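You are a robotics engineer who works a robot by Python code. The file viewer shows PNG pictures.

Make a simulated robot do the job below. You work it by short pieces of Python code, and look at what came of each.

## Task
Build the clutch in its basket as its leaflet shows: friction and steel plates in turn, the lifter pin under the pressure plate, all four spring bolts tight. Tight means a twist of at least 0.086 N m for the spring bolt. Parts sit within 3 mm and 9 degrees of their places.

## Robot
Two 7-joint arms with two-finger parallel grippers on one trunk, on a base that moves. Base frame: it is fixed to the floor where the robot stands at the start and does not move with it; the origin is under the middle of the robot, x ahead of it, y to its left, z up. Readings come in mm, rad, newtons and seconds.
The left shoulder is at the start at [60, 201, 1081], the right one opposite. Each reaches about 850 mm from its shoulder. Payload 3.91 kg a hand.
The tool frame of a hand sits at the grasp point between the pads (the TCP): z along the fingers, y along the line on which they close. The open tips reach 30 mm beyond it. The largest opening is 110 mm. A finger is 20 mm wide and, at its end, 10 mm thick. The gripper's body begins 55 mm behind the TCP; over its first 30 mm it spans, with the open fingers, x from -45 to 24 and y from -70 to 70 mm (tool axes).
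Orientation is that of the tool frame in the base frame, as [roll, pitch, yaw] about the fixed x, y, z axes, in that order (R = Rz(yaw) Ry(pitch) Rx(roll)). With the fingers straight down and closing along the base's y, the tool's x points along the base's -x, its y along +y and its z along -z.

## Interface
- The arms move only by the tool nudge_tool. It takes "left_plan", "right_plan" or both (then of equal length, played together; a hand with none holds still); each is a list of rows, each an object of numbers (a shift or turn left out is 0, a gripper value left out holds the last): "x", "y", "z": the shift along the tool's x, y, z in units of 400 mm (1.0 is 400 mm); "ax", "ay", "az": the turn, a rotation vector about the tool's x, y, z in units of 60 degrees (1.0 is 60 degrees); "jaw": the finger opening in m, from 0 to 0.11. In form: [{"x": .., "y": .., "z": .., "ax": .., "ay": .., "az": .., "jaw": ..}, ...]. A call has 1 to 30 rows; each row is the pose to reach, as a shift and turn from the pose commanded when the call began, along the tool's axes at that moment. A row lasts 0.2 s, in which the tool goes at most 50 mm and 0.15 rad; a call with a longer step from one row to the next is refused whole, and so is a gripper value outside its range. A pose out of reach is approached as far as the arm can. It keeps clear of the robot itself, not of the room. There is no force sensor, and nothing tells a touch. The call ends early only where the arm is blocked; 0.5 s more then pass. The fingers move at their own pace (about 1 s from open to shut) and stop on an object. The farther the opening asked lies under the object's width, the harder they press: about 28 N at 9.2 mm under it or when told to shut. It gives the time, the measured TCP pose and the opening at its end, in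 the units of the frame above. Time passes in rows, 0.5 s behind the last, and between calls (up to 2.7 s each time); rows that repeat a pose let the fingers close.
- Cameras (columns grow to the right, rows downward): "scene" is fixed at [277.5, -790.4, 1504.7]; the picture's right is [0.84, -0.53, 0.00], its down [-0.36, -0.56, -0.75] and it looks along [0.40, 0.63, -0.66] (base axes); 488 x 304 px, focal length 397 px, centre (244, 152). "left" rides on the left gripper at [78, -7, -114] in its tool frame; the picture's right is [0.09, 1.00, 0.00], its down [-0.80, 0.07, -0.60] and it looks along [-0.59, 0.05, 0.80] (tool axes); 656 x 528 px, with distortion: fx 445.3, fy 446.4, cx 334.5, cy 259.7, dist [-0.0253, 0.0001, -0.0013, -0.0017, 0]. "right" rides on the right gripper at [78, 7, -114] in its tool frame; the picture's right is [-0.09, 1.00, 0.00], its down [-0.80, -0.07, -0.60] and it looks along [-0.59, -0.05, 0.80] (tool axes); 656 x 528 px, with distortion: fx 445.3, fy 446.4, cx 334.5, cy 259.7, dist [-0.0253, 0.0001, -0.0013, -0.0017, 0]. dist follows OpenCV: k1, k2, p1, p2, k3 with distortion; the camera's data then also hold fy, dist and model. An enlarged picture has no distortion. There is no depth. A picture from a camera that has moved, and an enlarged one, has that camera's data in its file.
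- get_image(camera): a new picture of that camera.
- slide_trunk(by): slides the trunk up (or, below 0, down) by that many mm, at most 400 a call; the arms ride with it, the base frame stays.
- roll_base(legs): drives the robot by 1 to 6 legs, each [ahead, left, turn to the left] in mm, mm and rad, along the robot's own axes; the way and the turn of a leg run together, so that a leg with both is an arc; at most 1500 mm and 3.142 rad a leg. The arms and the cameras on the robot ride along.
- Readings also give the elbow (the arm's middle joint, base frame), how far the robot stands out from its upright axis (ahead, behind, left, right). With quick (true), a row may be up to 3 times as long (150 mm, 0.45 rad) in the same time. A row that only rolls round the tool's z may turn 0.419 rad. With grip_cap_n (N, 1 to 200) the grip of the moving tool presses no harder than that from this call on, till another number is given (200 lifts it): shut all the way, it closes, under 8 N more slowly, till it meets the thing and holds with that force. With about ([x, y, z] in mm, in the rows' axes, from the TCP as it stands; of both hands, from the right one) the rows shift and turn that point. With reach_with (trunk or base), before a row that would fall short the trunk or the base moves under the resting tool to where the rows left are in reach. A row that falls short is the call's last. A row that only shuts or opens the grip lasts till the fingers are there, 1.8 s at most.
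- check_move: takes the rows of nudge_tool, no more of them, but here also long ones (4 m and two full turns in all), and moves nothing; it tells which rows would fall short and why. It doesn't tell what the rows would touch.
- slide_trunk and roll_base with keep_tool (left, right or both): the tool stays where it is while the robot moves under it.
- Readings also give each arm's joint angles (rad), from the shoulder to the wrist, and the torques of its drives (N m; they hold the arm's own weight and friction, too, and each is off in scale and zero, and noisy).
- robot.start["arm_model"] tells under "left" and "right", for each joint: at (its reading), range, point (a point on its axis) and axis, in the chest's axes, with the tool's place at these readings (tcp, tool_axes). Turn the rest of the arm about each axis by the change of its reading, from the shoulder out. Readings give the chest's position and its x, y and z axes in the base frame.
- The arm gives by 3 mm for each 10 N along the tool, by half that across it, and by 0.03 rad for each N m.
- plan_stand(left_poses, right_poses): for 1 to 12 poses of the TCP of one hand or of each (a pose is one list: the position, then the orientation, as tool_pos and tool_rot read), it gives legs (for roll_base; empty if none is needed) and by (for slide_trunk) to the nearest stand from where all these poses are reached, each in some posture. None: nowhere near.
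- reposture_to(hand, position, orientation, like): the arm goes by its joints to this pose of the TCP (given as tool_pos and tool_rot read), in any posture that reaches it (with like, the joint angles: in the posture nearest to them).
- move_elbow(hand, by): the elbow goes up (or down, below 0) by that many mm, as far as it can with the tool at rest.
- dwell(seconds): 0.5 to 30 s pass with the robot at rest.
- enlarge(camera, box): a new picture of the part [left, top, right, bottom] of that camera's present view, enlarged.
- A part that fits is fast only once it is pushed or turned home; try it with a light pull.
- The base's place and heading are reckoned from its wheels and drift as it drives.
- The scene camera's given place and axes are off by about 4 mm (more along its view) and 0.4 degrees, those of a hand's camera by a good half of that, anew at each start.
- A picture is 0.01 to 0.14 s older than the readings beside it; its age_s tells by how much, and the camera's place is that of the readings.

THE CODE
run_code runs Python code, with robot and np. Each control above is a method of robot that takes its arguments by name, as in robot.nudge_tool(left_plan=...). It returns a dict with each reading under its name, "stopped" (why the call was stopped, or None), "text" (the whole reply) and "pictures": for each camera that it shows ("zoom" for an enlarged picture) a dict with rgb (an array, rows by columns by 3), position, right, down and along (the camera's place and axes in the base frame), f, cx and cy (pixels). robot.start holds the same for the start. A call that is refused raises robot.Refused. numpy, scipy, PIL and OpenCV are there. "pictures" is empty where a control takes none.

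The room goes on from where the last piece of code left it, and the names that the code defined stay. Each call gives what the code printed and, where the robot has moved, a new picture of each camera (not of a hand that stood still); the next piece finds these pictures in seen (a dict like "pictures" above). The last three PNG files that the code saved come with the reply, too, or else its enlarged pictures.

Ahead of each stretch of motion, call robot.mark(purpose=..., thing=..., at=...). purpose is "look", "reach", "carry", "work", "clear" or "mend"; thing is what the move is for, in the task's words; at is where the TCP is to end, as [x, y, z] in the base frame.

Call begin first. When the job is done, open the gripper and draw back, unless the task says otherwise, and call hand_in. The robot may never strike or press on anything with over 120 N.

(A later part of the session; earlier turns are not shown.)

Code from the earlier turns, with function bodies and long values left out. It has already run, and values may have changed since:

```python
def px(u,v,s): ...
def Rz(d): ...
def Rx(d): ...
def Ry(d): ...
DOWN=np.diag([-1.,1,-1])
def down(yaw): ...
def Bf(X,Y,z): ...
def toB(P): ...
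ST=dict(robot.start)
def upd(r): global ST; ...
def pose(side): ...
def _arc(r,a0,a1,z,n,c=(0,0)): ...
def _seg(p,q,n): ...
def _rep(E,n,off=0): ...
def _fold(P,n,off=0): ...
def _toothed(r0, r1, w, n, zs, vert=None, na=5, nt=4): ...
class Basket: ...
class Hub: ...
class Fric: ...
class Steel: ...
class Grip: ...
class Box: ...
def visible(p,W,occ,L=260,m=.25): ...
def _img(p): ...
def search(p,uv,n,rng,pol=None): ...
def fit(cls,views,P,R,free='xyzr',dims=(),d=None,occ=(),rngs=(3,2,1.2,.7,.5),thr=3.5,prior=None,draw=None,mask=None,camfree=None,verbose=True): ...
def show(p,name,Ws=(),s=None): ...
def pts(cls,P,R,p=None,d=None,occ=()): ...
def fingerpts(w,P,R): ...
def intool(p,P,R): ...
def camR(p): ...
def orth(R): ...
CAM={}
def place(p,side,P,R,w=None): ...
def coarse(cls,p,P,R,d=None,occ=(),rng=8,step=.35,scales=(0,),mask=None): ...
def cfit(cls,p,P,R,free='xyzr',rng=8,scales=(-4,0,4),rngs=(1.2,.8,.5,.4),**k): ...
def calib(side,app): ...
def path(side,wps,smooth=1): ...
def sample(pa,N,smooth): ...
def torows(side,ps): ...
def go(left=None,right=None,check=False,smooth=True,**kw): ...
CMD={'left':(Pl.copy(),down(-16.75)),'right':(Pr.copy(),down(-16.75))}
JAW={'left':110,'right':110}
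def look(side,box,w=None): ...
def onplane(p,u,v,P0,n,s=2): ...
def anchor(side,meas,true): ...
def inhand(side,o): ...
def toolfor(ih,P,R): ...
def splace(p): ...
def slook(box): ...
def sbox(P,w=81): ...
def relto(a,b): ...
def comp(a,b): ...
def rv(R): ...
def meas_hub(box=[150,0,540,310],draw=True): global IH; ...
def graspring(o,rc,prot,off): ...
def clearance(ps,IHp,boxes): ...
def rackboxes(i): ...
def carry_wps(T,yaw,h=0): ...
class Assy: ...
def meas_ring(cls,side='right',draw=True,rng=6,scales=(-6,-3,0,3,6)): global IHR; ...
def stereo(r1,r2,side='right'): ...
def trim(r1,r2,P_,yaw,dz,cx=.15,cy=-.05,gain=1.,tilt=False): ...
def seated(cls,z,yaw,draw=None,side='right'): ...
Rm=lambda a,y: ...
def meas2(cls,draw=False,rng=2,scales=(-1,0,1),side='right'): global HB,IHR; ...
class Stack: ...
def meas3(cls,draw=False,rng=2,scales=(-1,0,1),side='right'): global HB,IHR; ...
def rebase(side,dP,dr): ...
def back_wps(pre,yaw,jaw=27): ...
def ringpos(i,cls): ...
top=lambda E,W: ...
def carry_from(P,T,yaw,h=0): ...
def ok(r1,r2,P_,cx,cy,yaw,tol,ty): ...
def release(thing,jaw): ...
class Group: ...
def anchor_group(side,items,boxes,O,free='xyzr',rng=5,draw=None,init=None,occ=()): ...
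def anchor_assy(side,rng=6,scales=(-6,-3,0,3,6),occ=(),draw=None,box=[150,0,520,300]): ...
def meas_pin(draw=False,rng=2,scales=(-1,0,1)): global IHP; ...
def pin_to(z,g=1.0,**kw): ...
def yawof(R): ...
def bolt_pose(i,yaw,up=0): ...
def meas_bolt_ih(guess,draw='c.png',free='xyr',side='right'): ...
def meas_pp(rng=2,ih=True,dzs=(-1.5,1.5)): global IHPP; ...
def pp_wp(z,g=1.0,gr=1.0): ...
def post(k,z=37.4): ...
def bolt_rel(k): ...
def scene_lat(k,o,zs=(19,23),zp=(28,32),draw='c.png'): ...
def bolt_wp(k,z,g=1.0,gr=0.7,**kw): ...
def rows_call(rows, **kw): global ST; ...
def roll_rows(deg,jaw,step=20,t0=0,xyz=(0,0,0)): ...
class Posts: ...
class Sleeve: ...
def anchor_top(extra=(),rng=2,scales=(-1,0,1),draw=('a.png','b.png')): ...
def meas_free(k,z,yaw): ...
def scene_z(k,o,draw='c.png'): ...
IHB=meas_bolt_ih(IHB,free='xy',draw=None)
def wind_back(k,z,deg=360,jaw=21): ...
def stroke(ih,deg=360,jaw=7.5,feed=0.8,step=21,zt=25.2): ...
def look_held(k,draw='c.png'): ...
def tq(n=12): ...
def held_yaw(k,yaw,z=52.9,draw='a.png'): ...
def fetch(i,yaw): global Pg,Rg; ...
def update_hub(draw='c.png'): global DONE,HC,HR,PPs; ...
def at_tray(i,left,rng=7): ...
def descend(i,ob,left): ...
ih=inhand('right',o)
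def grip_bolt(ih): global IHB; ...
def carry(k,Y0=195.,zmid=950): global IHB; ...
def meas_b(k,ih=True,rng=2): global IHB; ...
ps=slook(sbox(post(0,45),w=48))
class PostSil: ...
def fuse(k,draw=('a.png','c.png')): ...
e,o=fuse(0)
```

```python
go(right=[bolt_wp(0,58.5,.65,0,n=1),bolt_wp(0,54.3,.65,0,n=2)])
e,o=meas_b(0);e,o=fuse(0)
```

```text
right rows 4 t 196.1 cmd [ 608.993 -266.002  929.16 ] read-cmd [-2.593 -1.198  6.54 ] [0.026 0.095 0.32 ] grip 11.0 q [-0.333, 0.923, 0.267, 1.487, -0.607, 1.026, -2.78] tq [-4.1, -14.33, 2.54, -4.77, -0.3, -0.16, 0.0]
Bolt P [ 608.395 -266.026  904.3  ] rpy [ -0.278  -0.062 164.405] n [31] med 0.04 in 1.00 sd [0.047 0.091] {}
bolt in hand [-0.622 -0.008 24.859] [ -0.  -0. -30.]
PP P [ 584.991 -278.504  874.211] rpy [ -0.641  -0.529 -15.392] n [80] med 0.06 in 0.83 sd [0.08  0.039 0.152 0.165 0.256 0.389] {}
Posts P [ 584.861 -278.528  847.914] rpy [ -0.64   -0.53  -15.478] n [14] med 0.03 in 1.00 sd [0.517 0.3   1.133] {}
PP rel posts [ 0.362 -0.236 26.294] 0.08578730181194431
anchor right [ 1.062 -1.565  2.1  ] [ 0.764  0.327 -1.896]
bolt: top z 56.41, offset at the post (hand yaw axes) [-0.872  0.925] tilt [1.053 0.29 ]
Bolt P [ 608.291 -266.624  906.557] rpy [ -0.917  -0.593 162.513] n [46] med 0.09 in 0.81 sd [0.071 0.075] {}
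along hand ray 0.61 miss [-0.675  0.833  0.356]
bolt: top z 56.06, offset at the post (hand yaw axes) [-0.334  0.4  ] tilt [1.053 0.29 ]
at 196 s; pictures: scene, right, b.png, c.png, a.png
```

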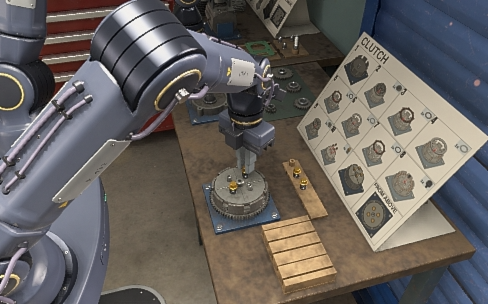

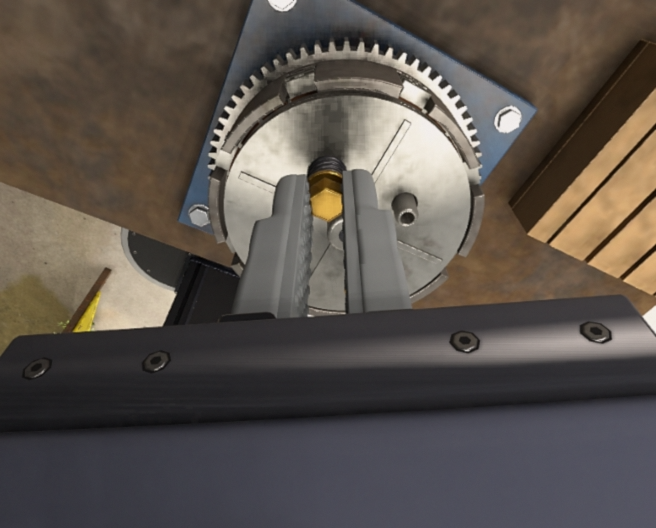

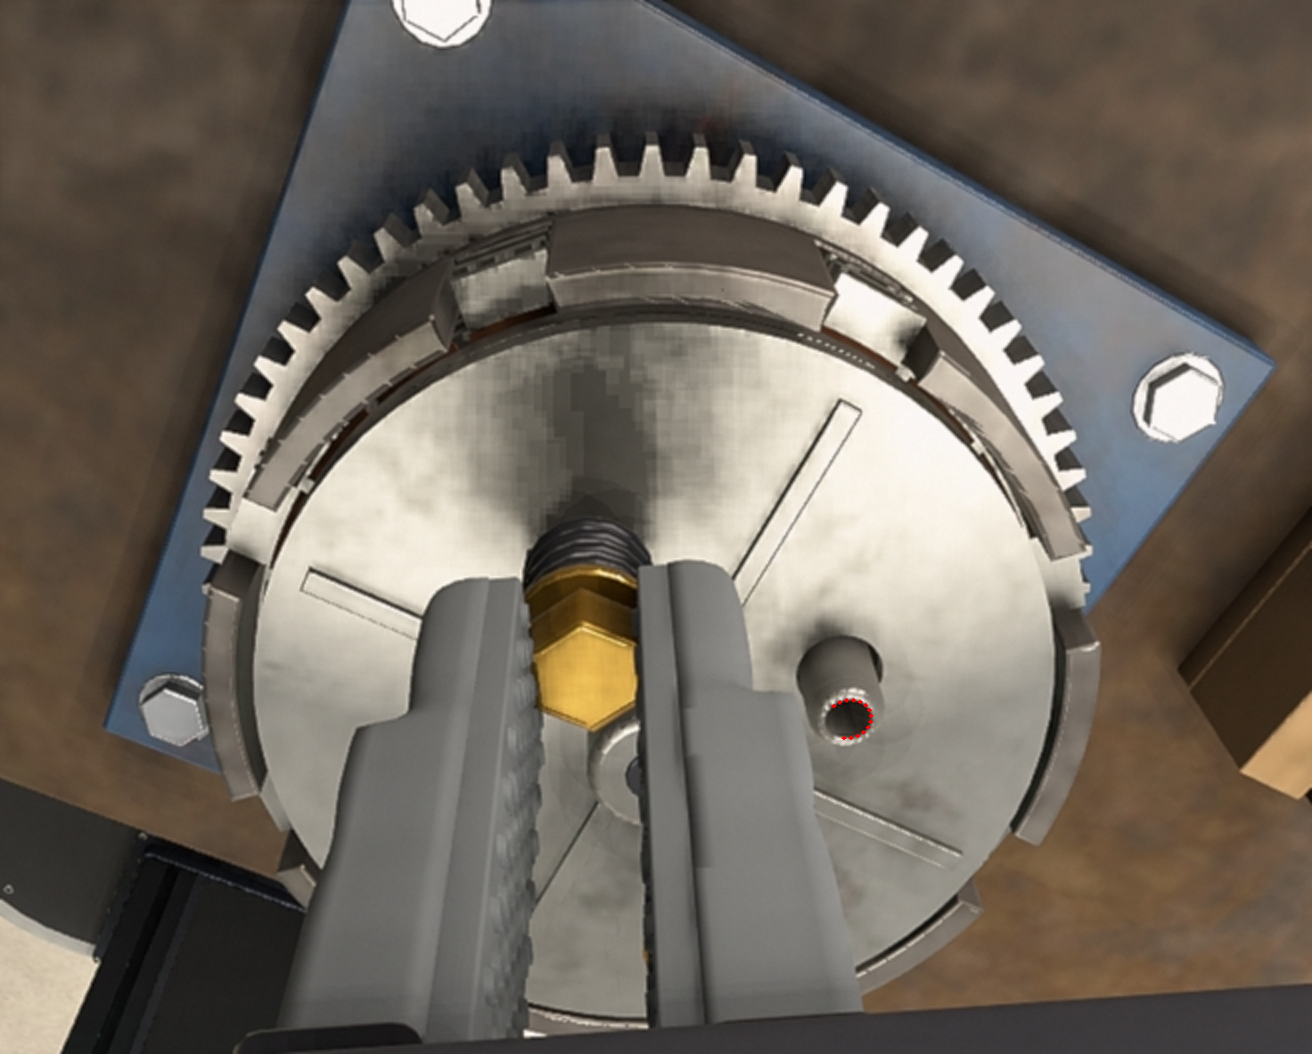

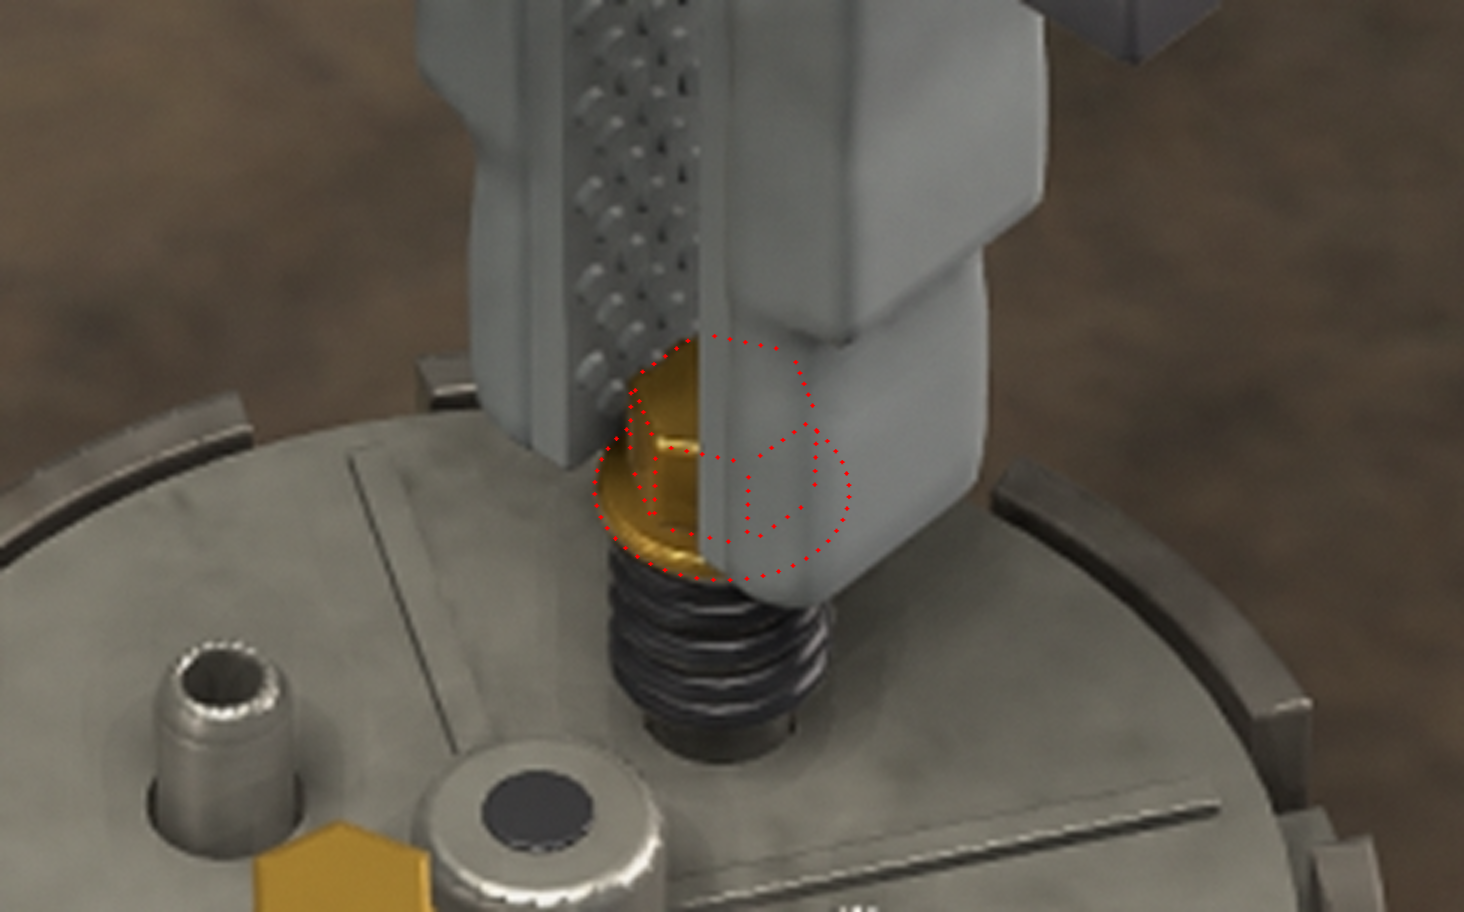

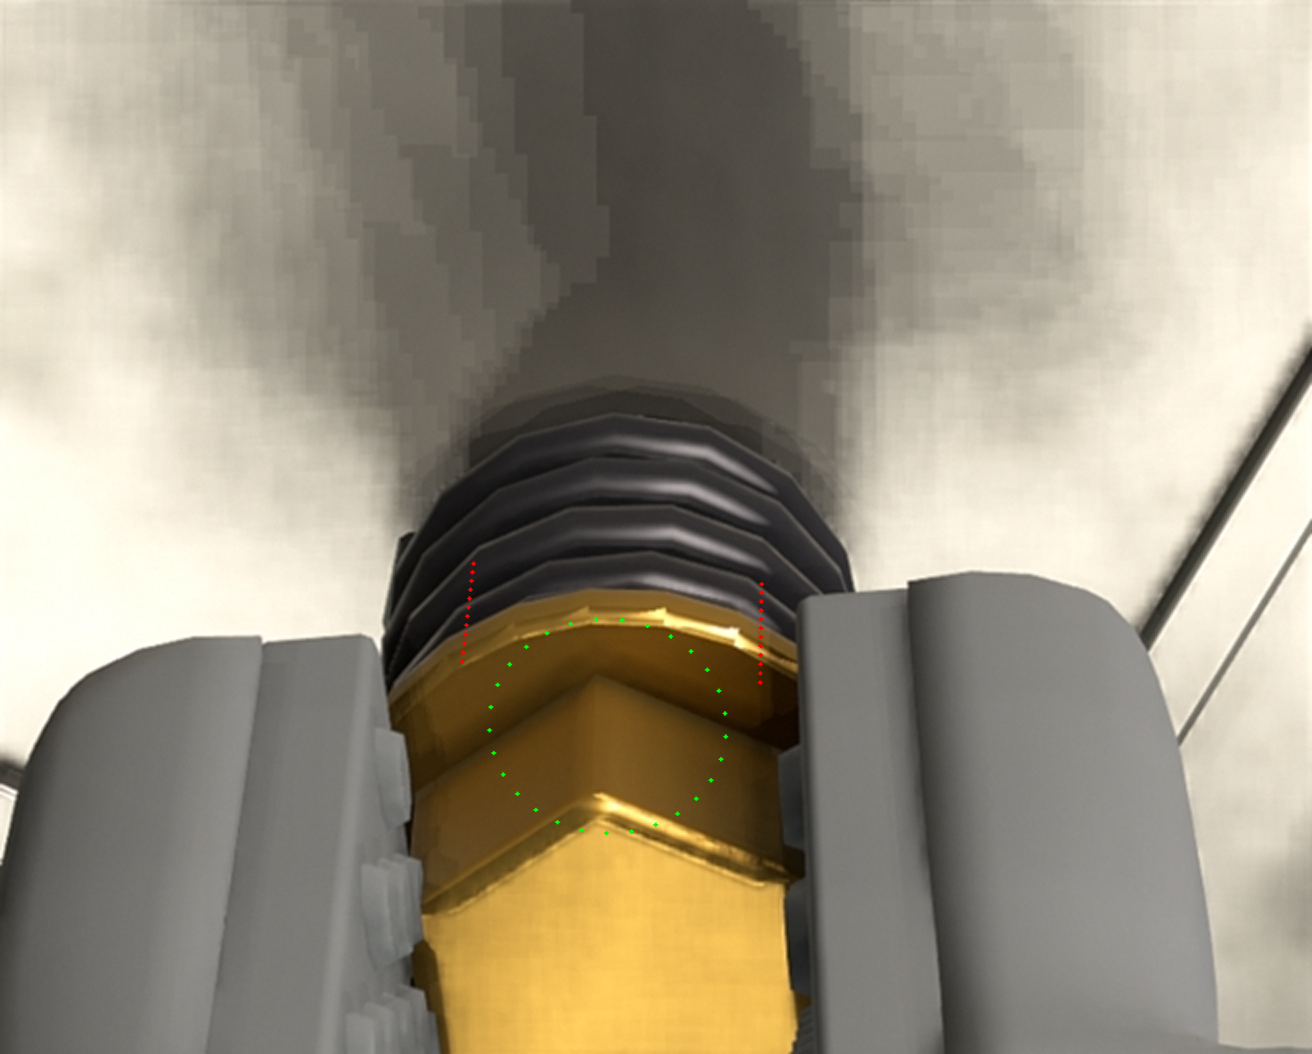

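```python
def reset_cmd(k,yaw,ihp,ztop):
    R=down(yaw);CMD['right']=(post(k,ztop)-R@ihp,R)
reset_cmd(0,195,IHB[0],56.4)
def meas_ih(ztop,yaw=-30,draw='a.png'):
    "bolt in the hand: depth from the arm's reading and the bolt's known height, the rest from the hand camera"
    z=ST['right_tool_pos'][2]-850-ztop-3.3
    g=comp(CMD['right'],(np.array([-0.8,0,z]),DOWN.T@Rz(yaw)));p=look('right',[280,145,380,235])
    o=cfit(Bolt,p,g[0],g[1],'xyr',rng=2,scales=(0,),rngs=(.8,.5,.4),verbose=False)
    v=o[0]-p['position'];o=fit(Bolt,[p],o[0]+v*(g[0][2]-o[0][2])/v[2],o[1],'xyr',rngs=(.5,.4,.3),draw=[draw])
    ih=inhand('right',o);print('in hand',ih[0],'yaw %.1f'%rv(DOWN.T@ih[1])[2]);return ih
def wind_back(k,z,deg=360,jaw=21,dz=0):
    rows_call([(0,0,0,0,jaw)]+roll_rows(-deg,jaw,step=22))
    ih=meas_ih(z);reset_cmd(k,yawof(CMD['right'][1]@DOWN.T),ih[0],z)
    scene_z(k,comp(CMD['right'],ih));return ih
robot.mark(purpose='work',thing='second spring bolt',at=[float(v) for v in CMD['right'][0]])
r=rows_call(roll_rows(360,4,step=20))
ih0=meas_ih(55.5,draw='b.png')
```

```text
t 200.3 stopped None pos [606.0, -266.1, 934.1] rot err [ 0.225  0.178 -0.218] grip 11.0 q [-1.134, 1.283, -1.141, 1.484, 0.848, 1.141, 2.525] tq [-3.23, -14.47, -4.16, -4.54, 0.37, -0.53, 0.05]
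Bolt P [ 607.945 -266.273  905.959] rpy [  0.      0.    169.259] n [33] med 0.06 in 1.00 sd [0.062 0.099 1.385] {}
in hand [-0.866  0.086 25.3  ] yaw -25.7
at 200 s; pictures: scene, b.png
```

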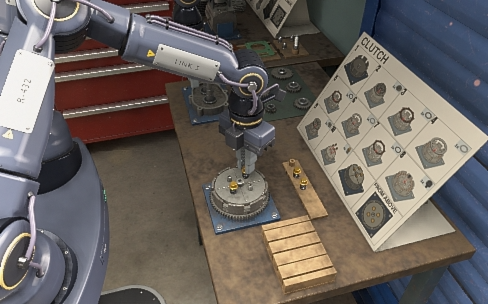

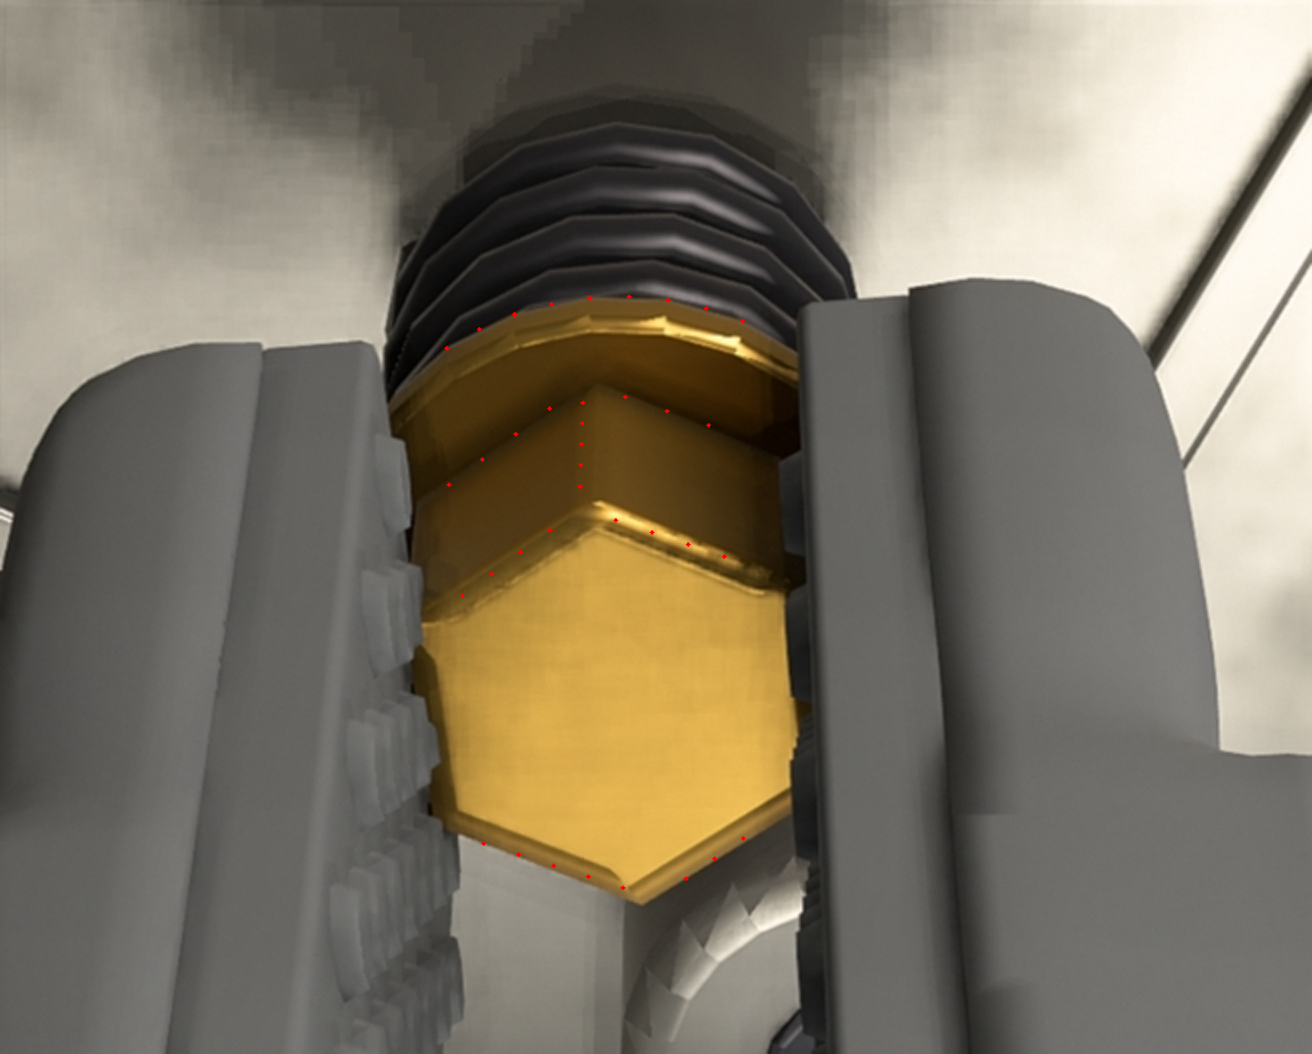

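```python
def wind_back(k,z,deg=360,jaw=21,dz=0):
    pre=[(0,0,dz,0,JAW['right'])] if dz else []
    rows_call(pre+[(0,0,dz,0,jaw)]+roll_rows(-deg,jaw,step=22,xyz=(0,0,dz)))
    ih=meas_ih(z);reset_cmd(k,yawof(CMD['right'][1]@DOWN.T),ih[0],z)
    scene_z(k,comp(CMD['right'],ih));return ih
ih=wind_back(0,55.6,dz=-1.3)
```

```text
t 205.1 stopped None pos [607.3, -267.6, 935.5] rot err [ 0.232 -0.294 -0.103] grip 21.0 q [-0.323, 0.922, 0.279, 1.494, -0.623, 1.023, -2.775] tq [-5.1, -16.8, 3.68, -4.43, 0.0, -0.09, 0.02]
Bolt P [ 607.648 -265.131  905.959] rpy [  0.      0.    165.527] n [95] med 0.08 in 0.97 sd [0.05  0.038 0.573] {}
in hand [-0.858 -1.094 26.6  ] yaw -29.5
Bolt P [ 608.327 -266.318  905.675] rpy [  0.      0.    165.426] n [48] med 0.07 in 0.88 sd [0.074 0.071 2.352] {}
scene: top z 55.60 lateral [ 0.211 -0.135] yaw 165.4
at 205 s; pictures: scene, right, a.png, c.png
```

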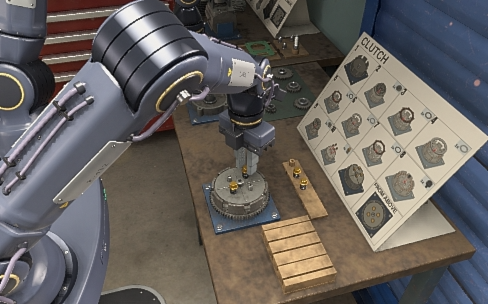

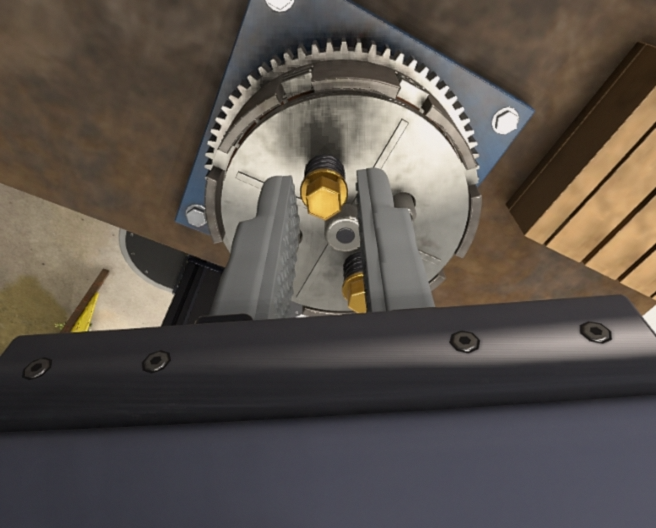

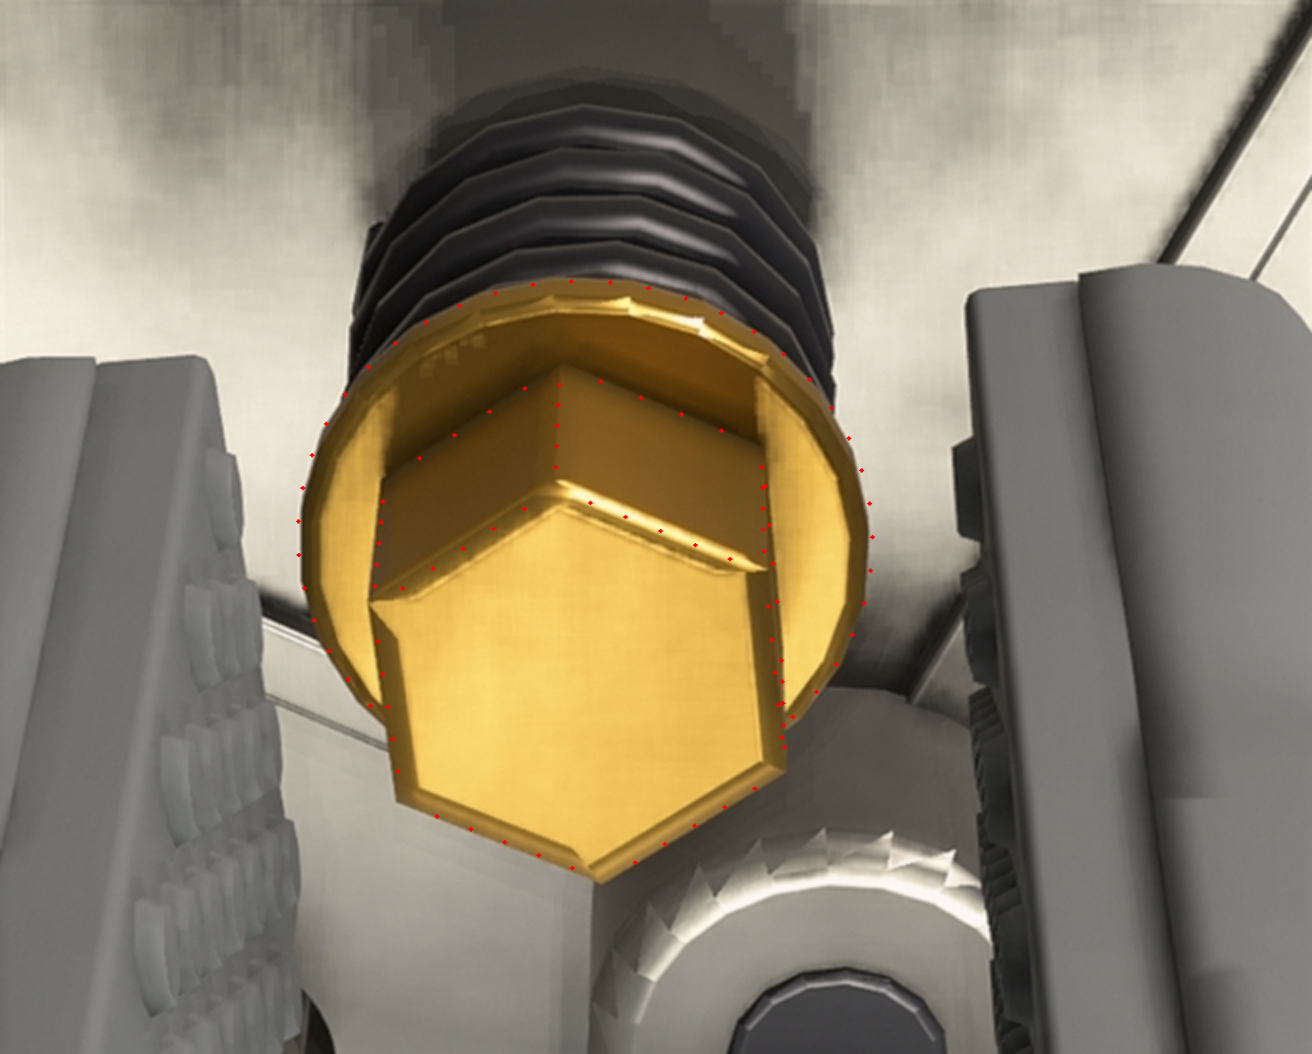

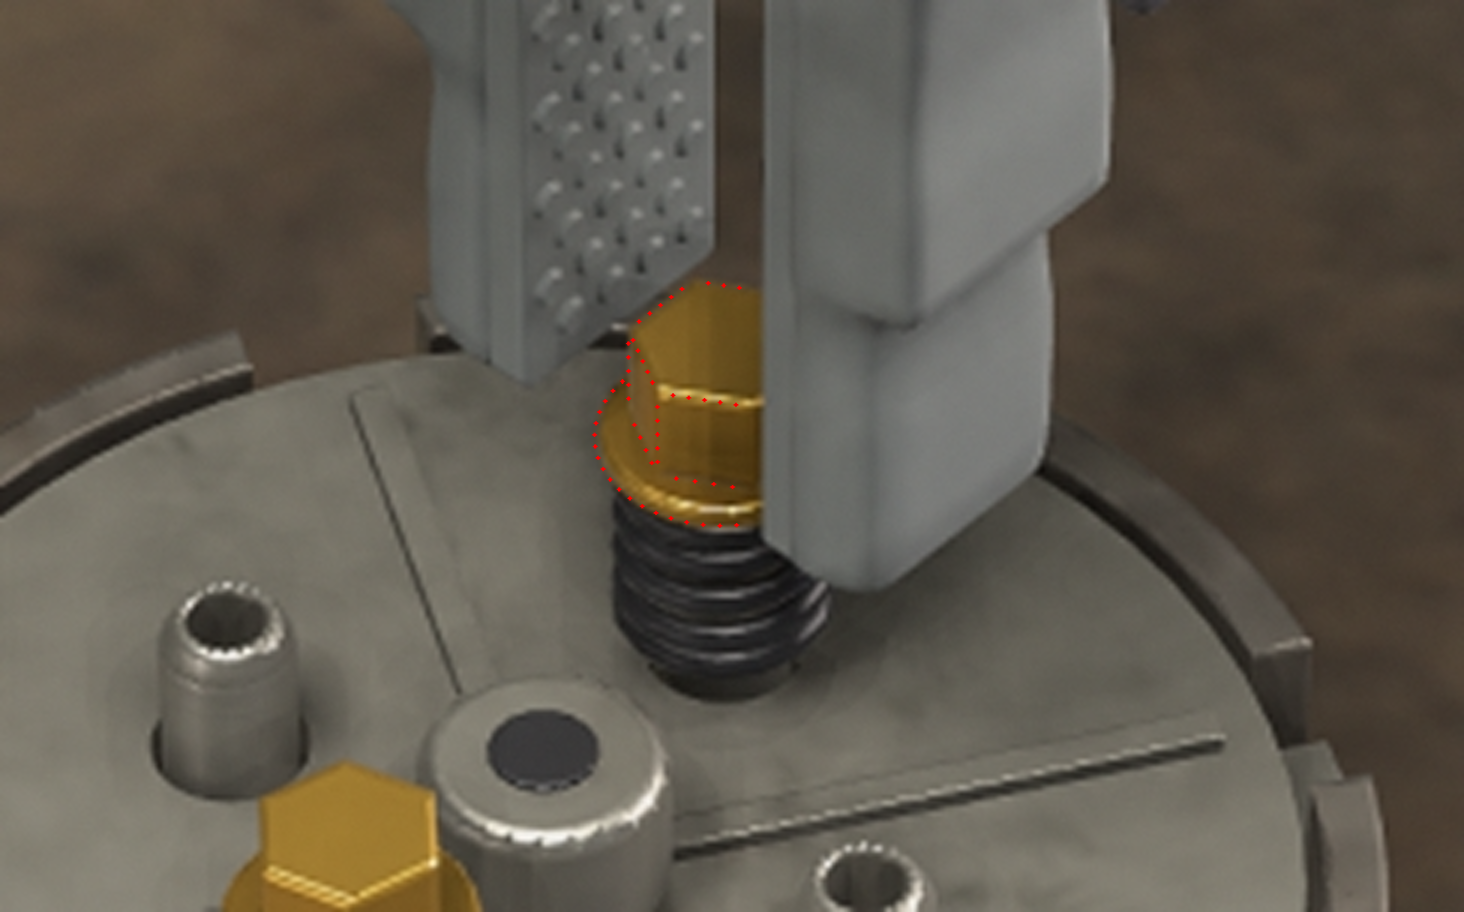

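```python
r=stroke(ih,feed=0.8,zt=25.5)
ih=wind_back(0,54.6)
```

```text
trim [ 0.    -0.472  0.55 ] 0
t 210.1 stopped None pos [607.4, -266.5, 934.3] rot err [ 0.199  0.053 -0.218] grip 11.4 q [-1.136, 1.276, -1.131, 1.492, 0.841, 1.127, 2.527] tq [-4.18, -16.42, -5.03, -5.39, 0.33, -0.36, 0.04]
t 214.8 stopped None pos [607.3, -266.9, 933.9] rot err [ 0.314 -0.153  0.127] grip 21.0 q [-0.333, 0.923, 0.265, 1.496, -0.613, 1.014, -2.78] tq [-5.18, -16.58, 3.46, -4.3, 0.14, -0.09, 0.09]
Bolt P [ 608.37  -266.288  904.85 ] rpy [  0.      0.    165.841] n [95] med 0.09 in 0.99 sd [0.053 0.04  0.595] {}
in hand [-0.696 -0.404 26.   ] yaw -29.2
Bolt P [ 608.403 -265.914  904.675] rpy [  0.     0.   166.01] n [47] med 0.09 in 0.96 sd [0.083 0.076 1.992] {}
scene: top z 54.97 lateral [ 0.082 -0.052] yaw 166.0
at 215 s; pictures: scene, a.png, c.png
```

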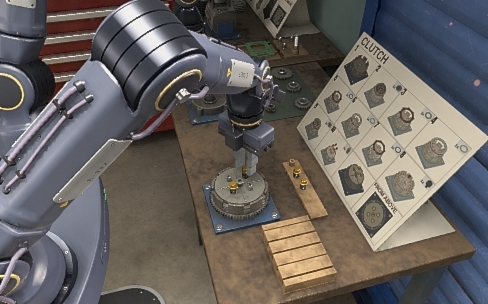

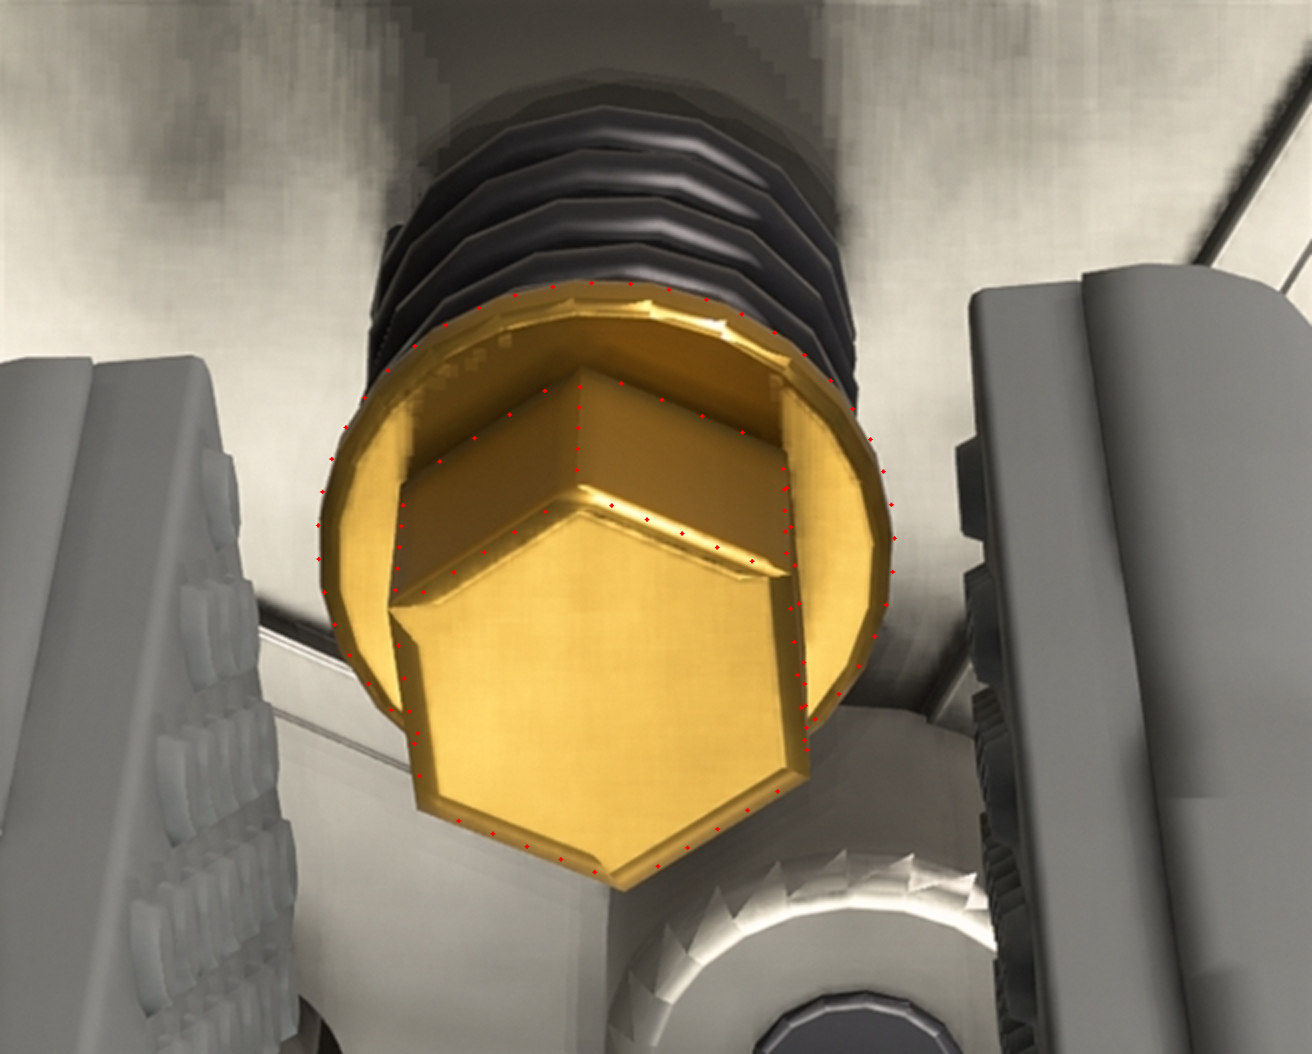

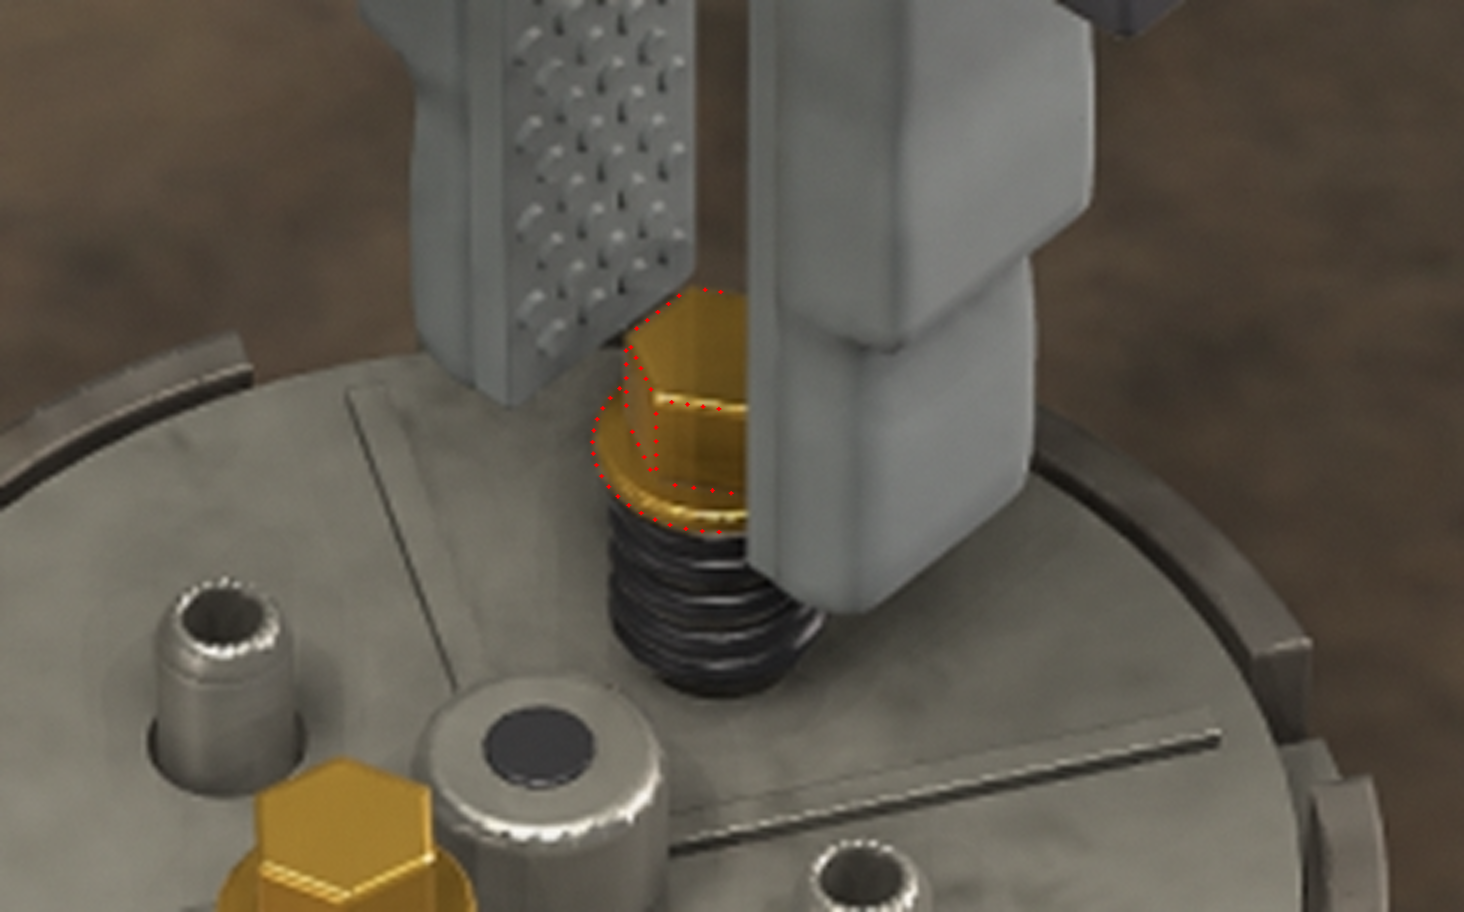

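```python
r=stroke(ih,feed=0.9,zt=25.5)
ih=wind_back(0,53.6)
```

```text
trim [0. 0. 0.] 0
t 219.6 stopped None pos [604.9, -265.9, 932.8] rot err [ 0.059  0.134 -0.504] grip 11.5 q [-1.136, 1.279, -1.131, 1.491, 0.841, 1.127, 2.534] tq [-4.6, -16.43, -4.77, -5.28, 0.4, -0.43, 0.08]
t 224.4 stopped None pos [606.2, -268.6, 933.0] rot err [ 0.173 -0.072 -0.16 ] grip 21.0 q [-0.328, 0.929, 0.272, 1.491, -0.618, 1.021, -2.775] tq [-6.04, -16.91, 3.86, -4.91, 0.14, 0.02, -0.02]
Bolt P [ 607.449 -265.841  903.6  ] rpy [  0.     0.   166.26] n [97] med 0.08 in 0.96 sd [0.045 0.037 0.594] {}
in hand [-1.307 -0.856 26.1  ] yaw -28.7
Bolt P [ 608.256 -265.727  903.675] rpy [  0.      0.    163.637] n [49] med 0.07 in 0.88 sd [0.063 0.085 1.557] {}
scene: top z 54.04 lateral [-0.107  0.068] yaw 163.6
at 224 s; pictures: scene, a.png, c.png
```

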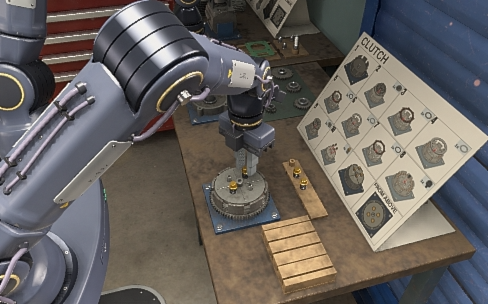

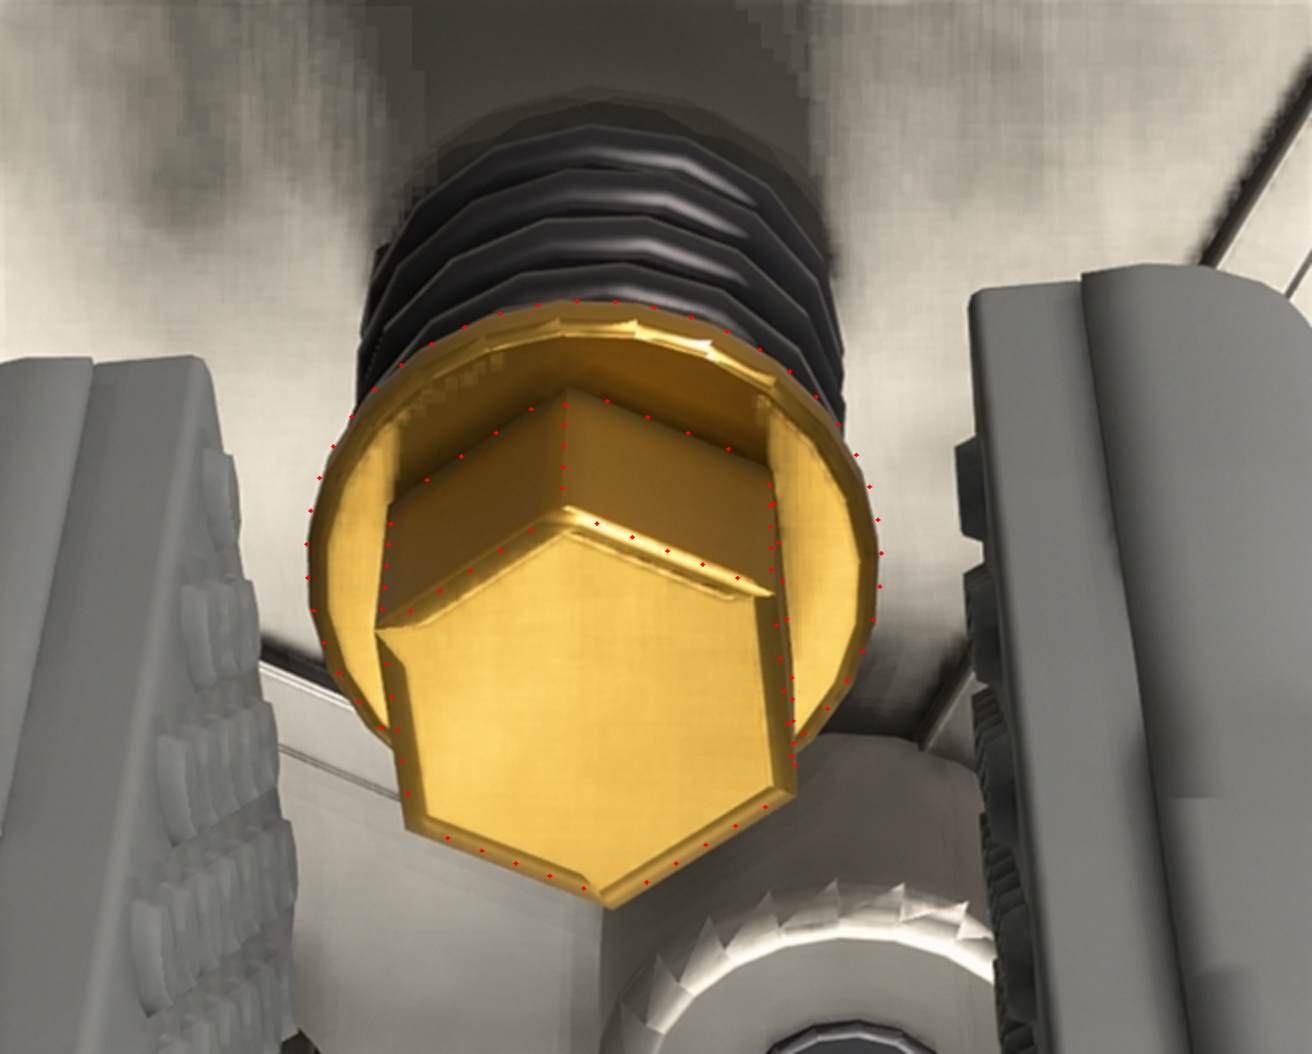

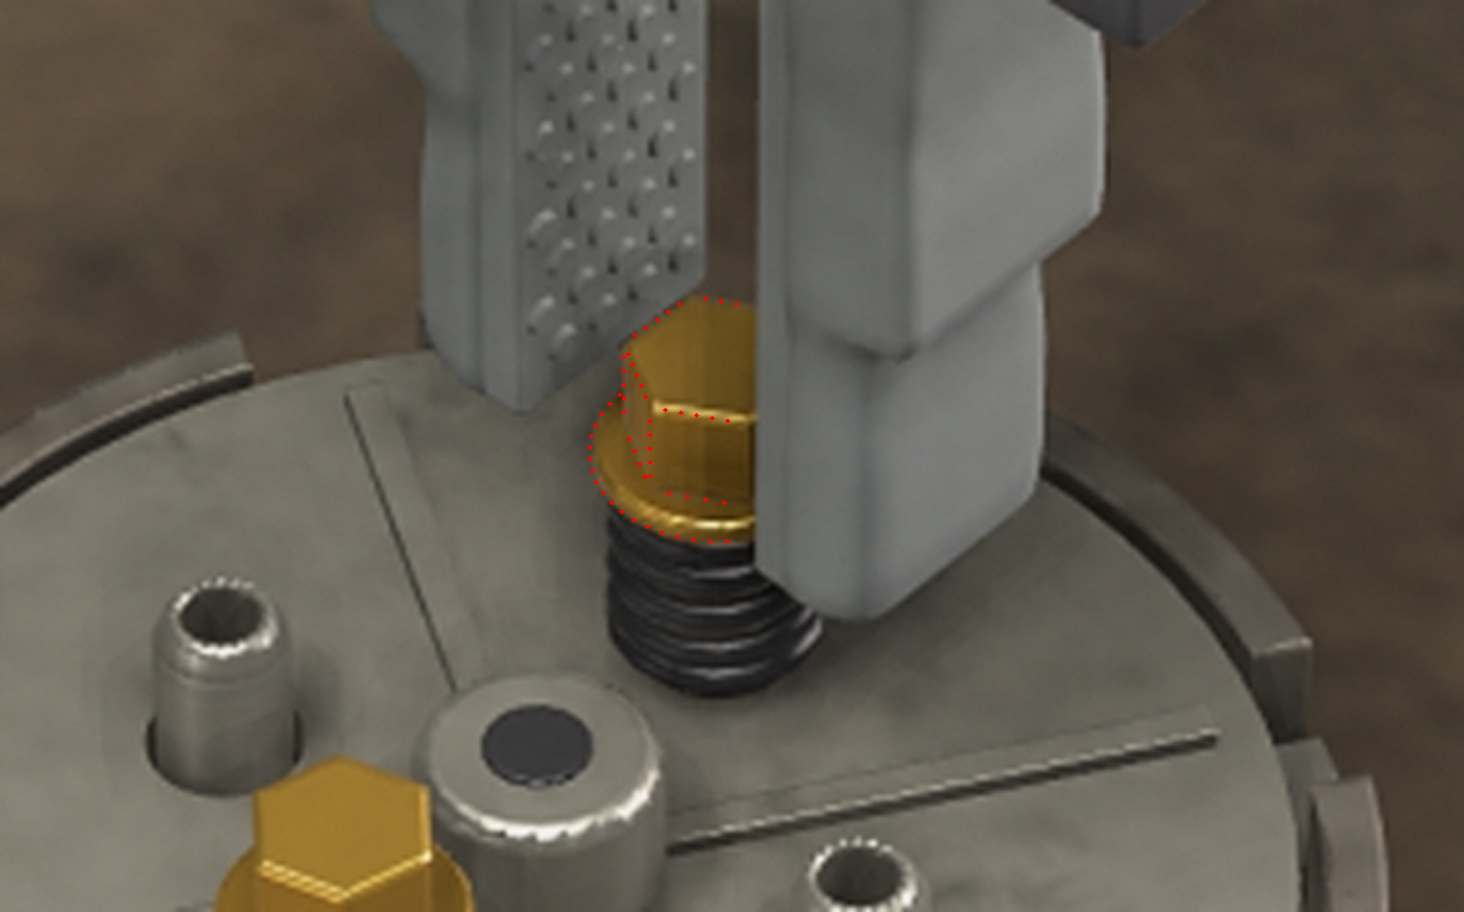

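```python
r=stroke(ih,feed=0.9,zt=25.5)
ih0=meas_ih(52.7,draw='b.png')
ps=slook(sbox(post(0,45),w=48));show(ps,'c.png',[])
```

```text
trim [0. 0. 0.] 0
t 229.3 stopped None pos [607.3, -267.0, 931.8] rot err [ 0.144  0.038 -0.16 ] grip 11.3 q [-1.133, 1.281, -1.129, 1.487, 0.843, 1.127, 2.527] tq [-5.17, -16.0, -4.52, -4.56, 0.32, 0.18, 0.13]
Bolt P [ 607.661 -267.097  903.   ] rpy [  0.      0.    169.212] n [35] med 0.06 in 0.97 sd [0.056 0.102 1.619] {}
in hand [-2.039 -0.04  25.8  ] yaw -25.8
at 229 s; pictures: scene, right, b.png, c.png
```

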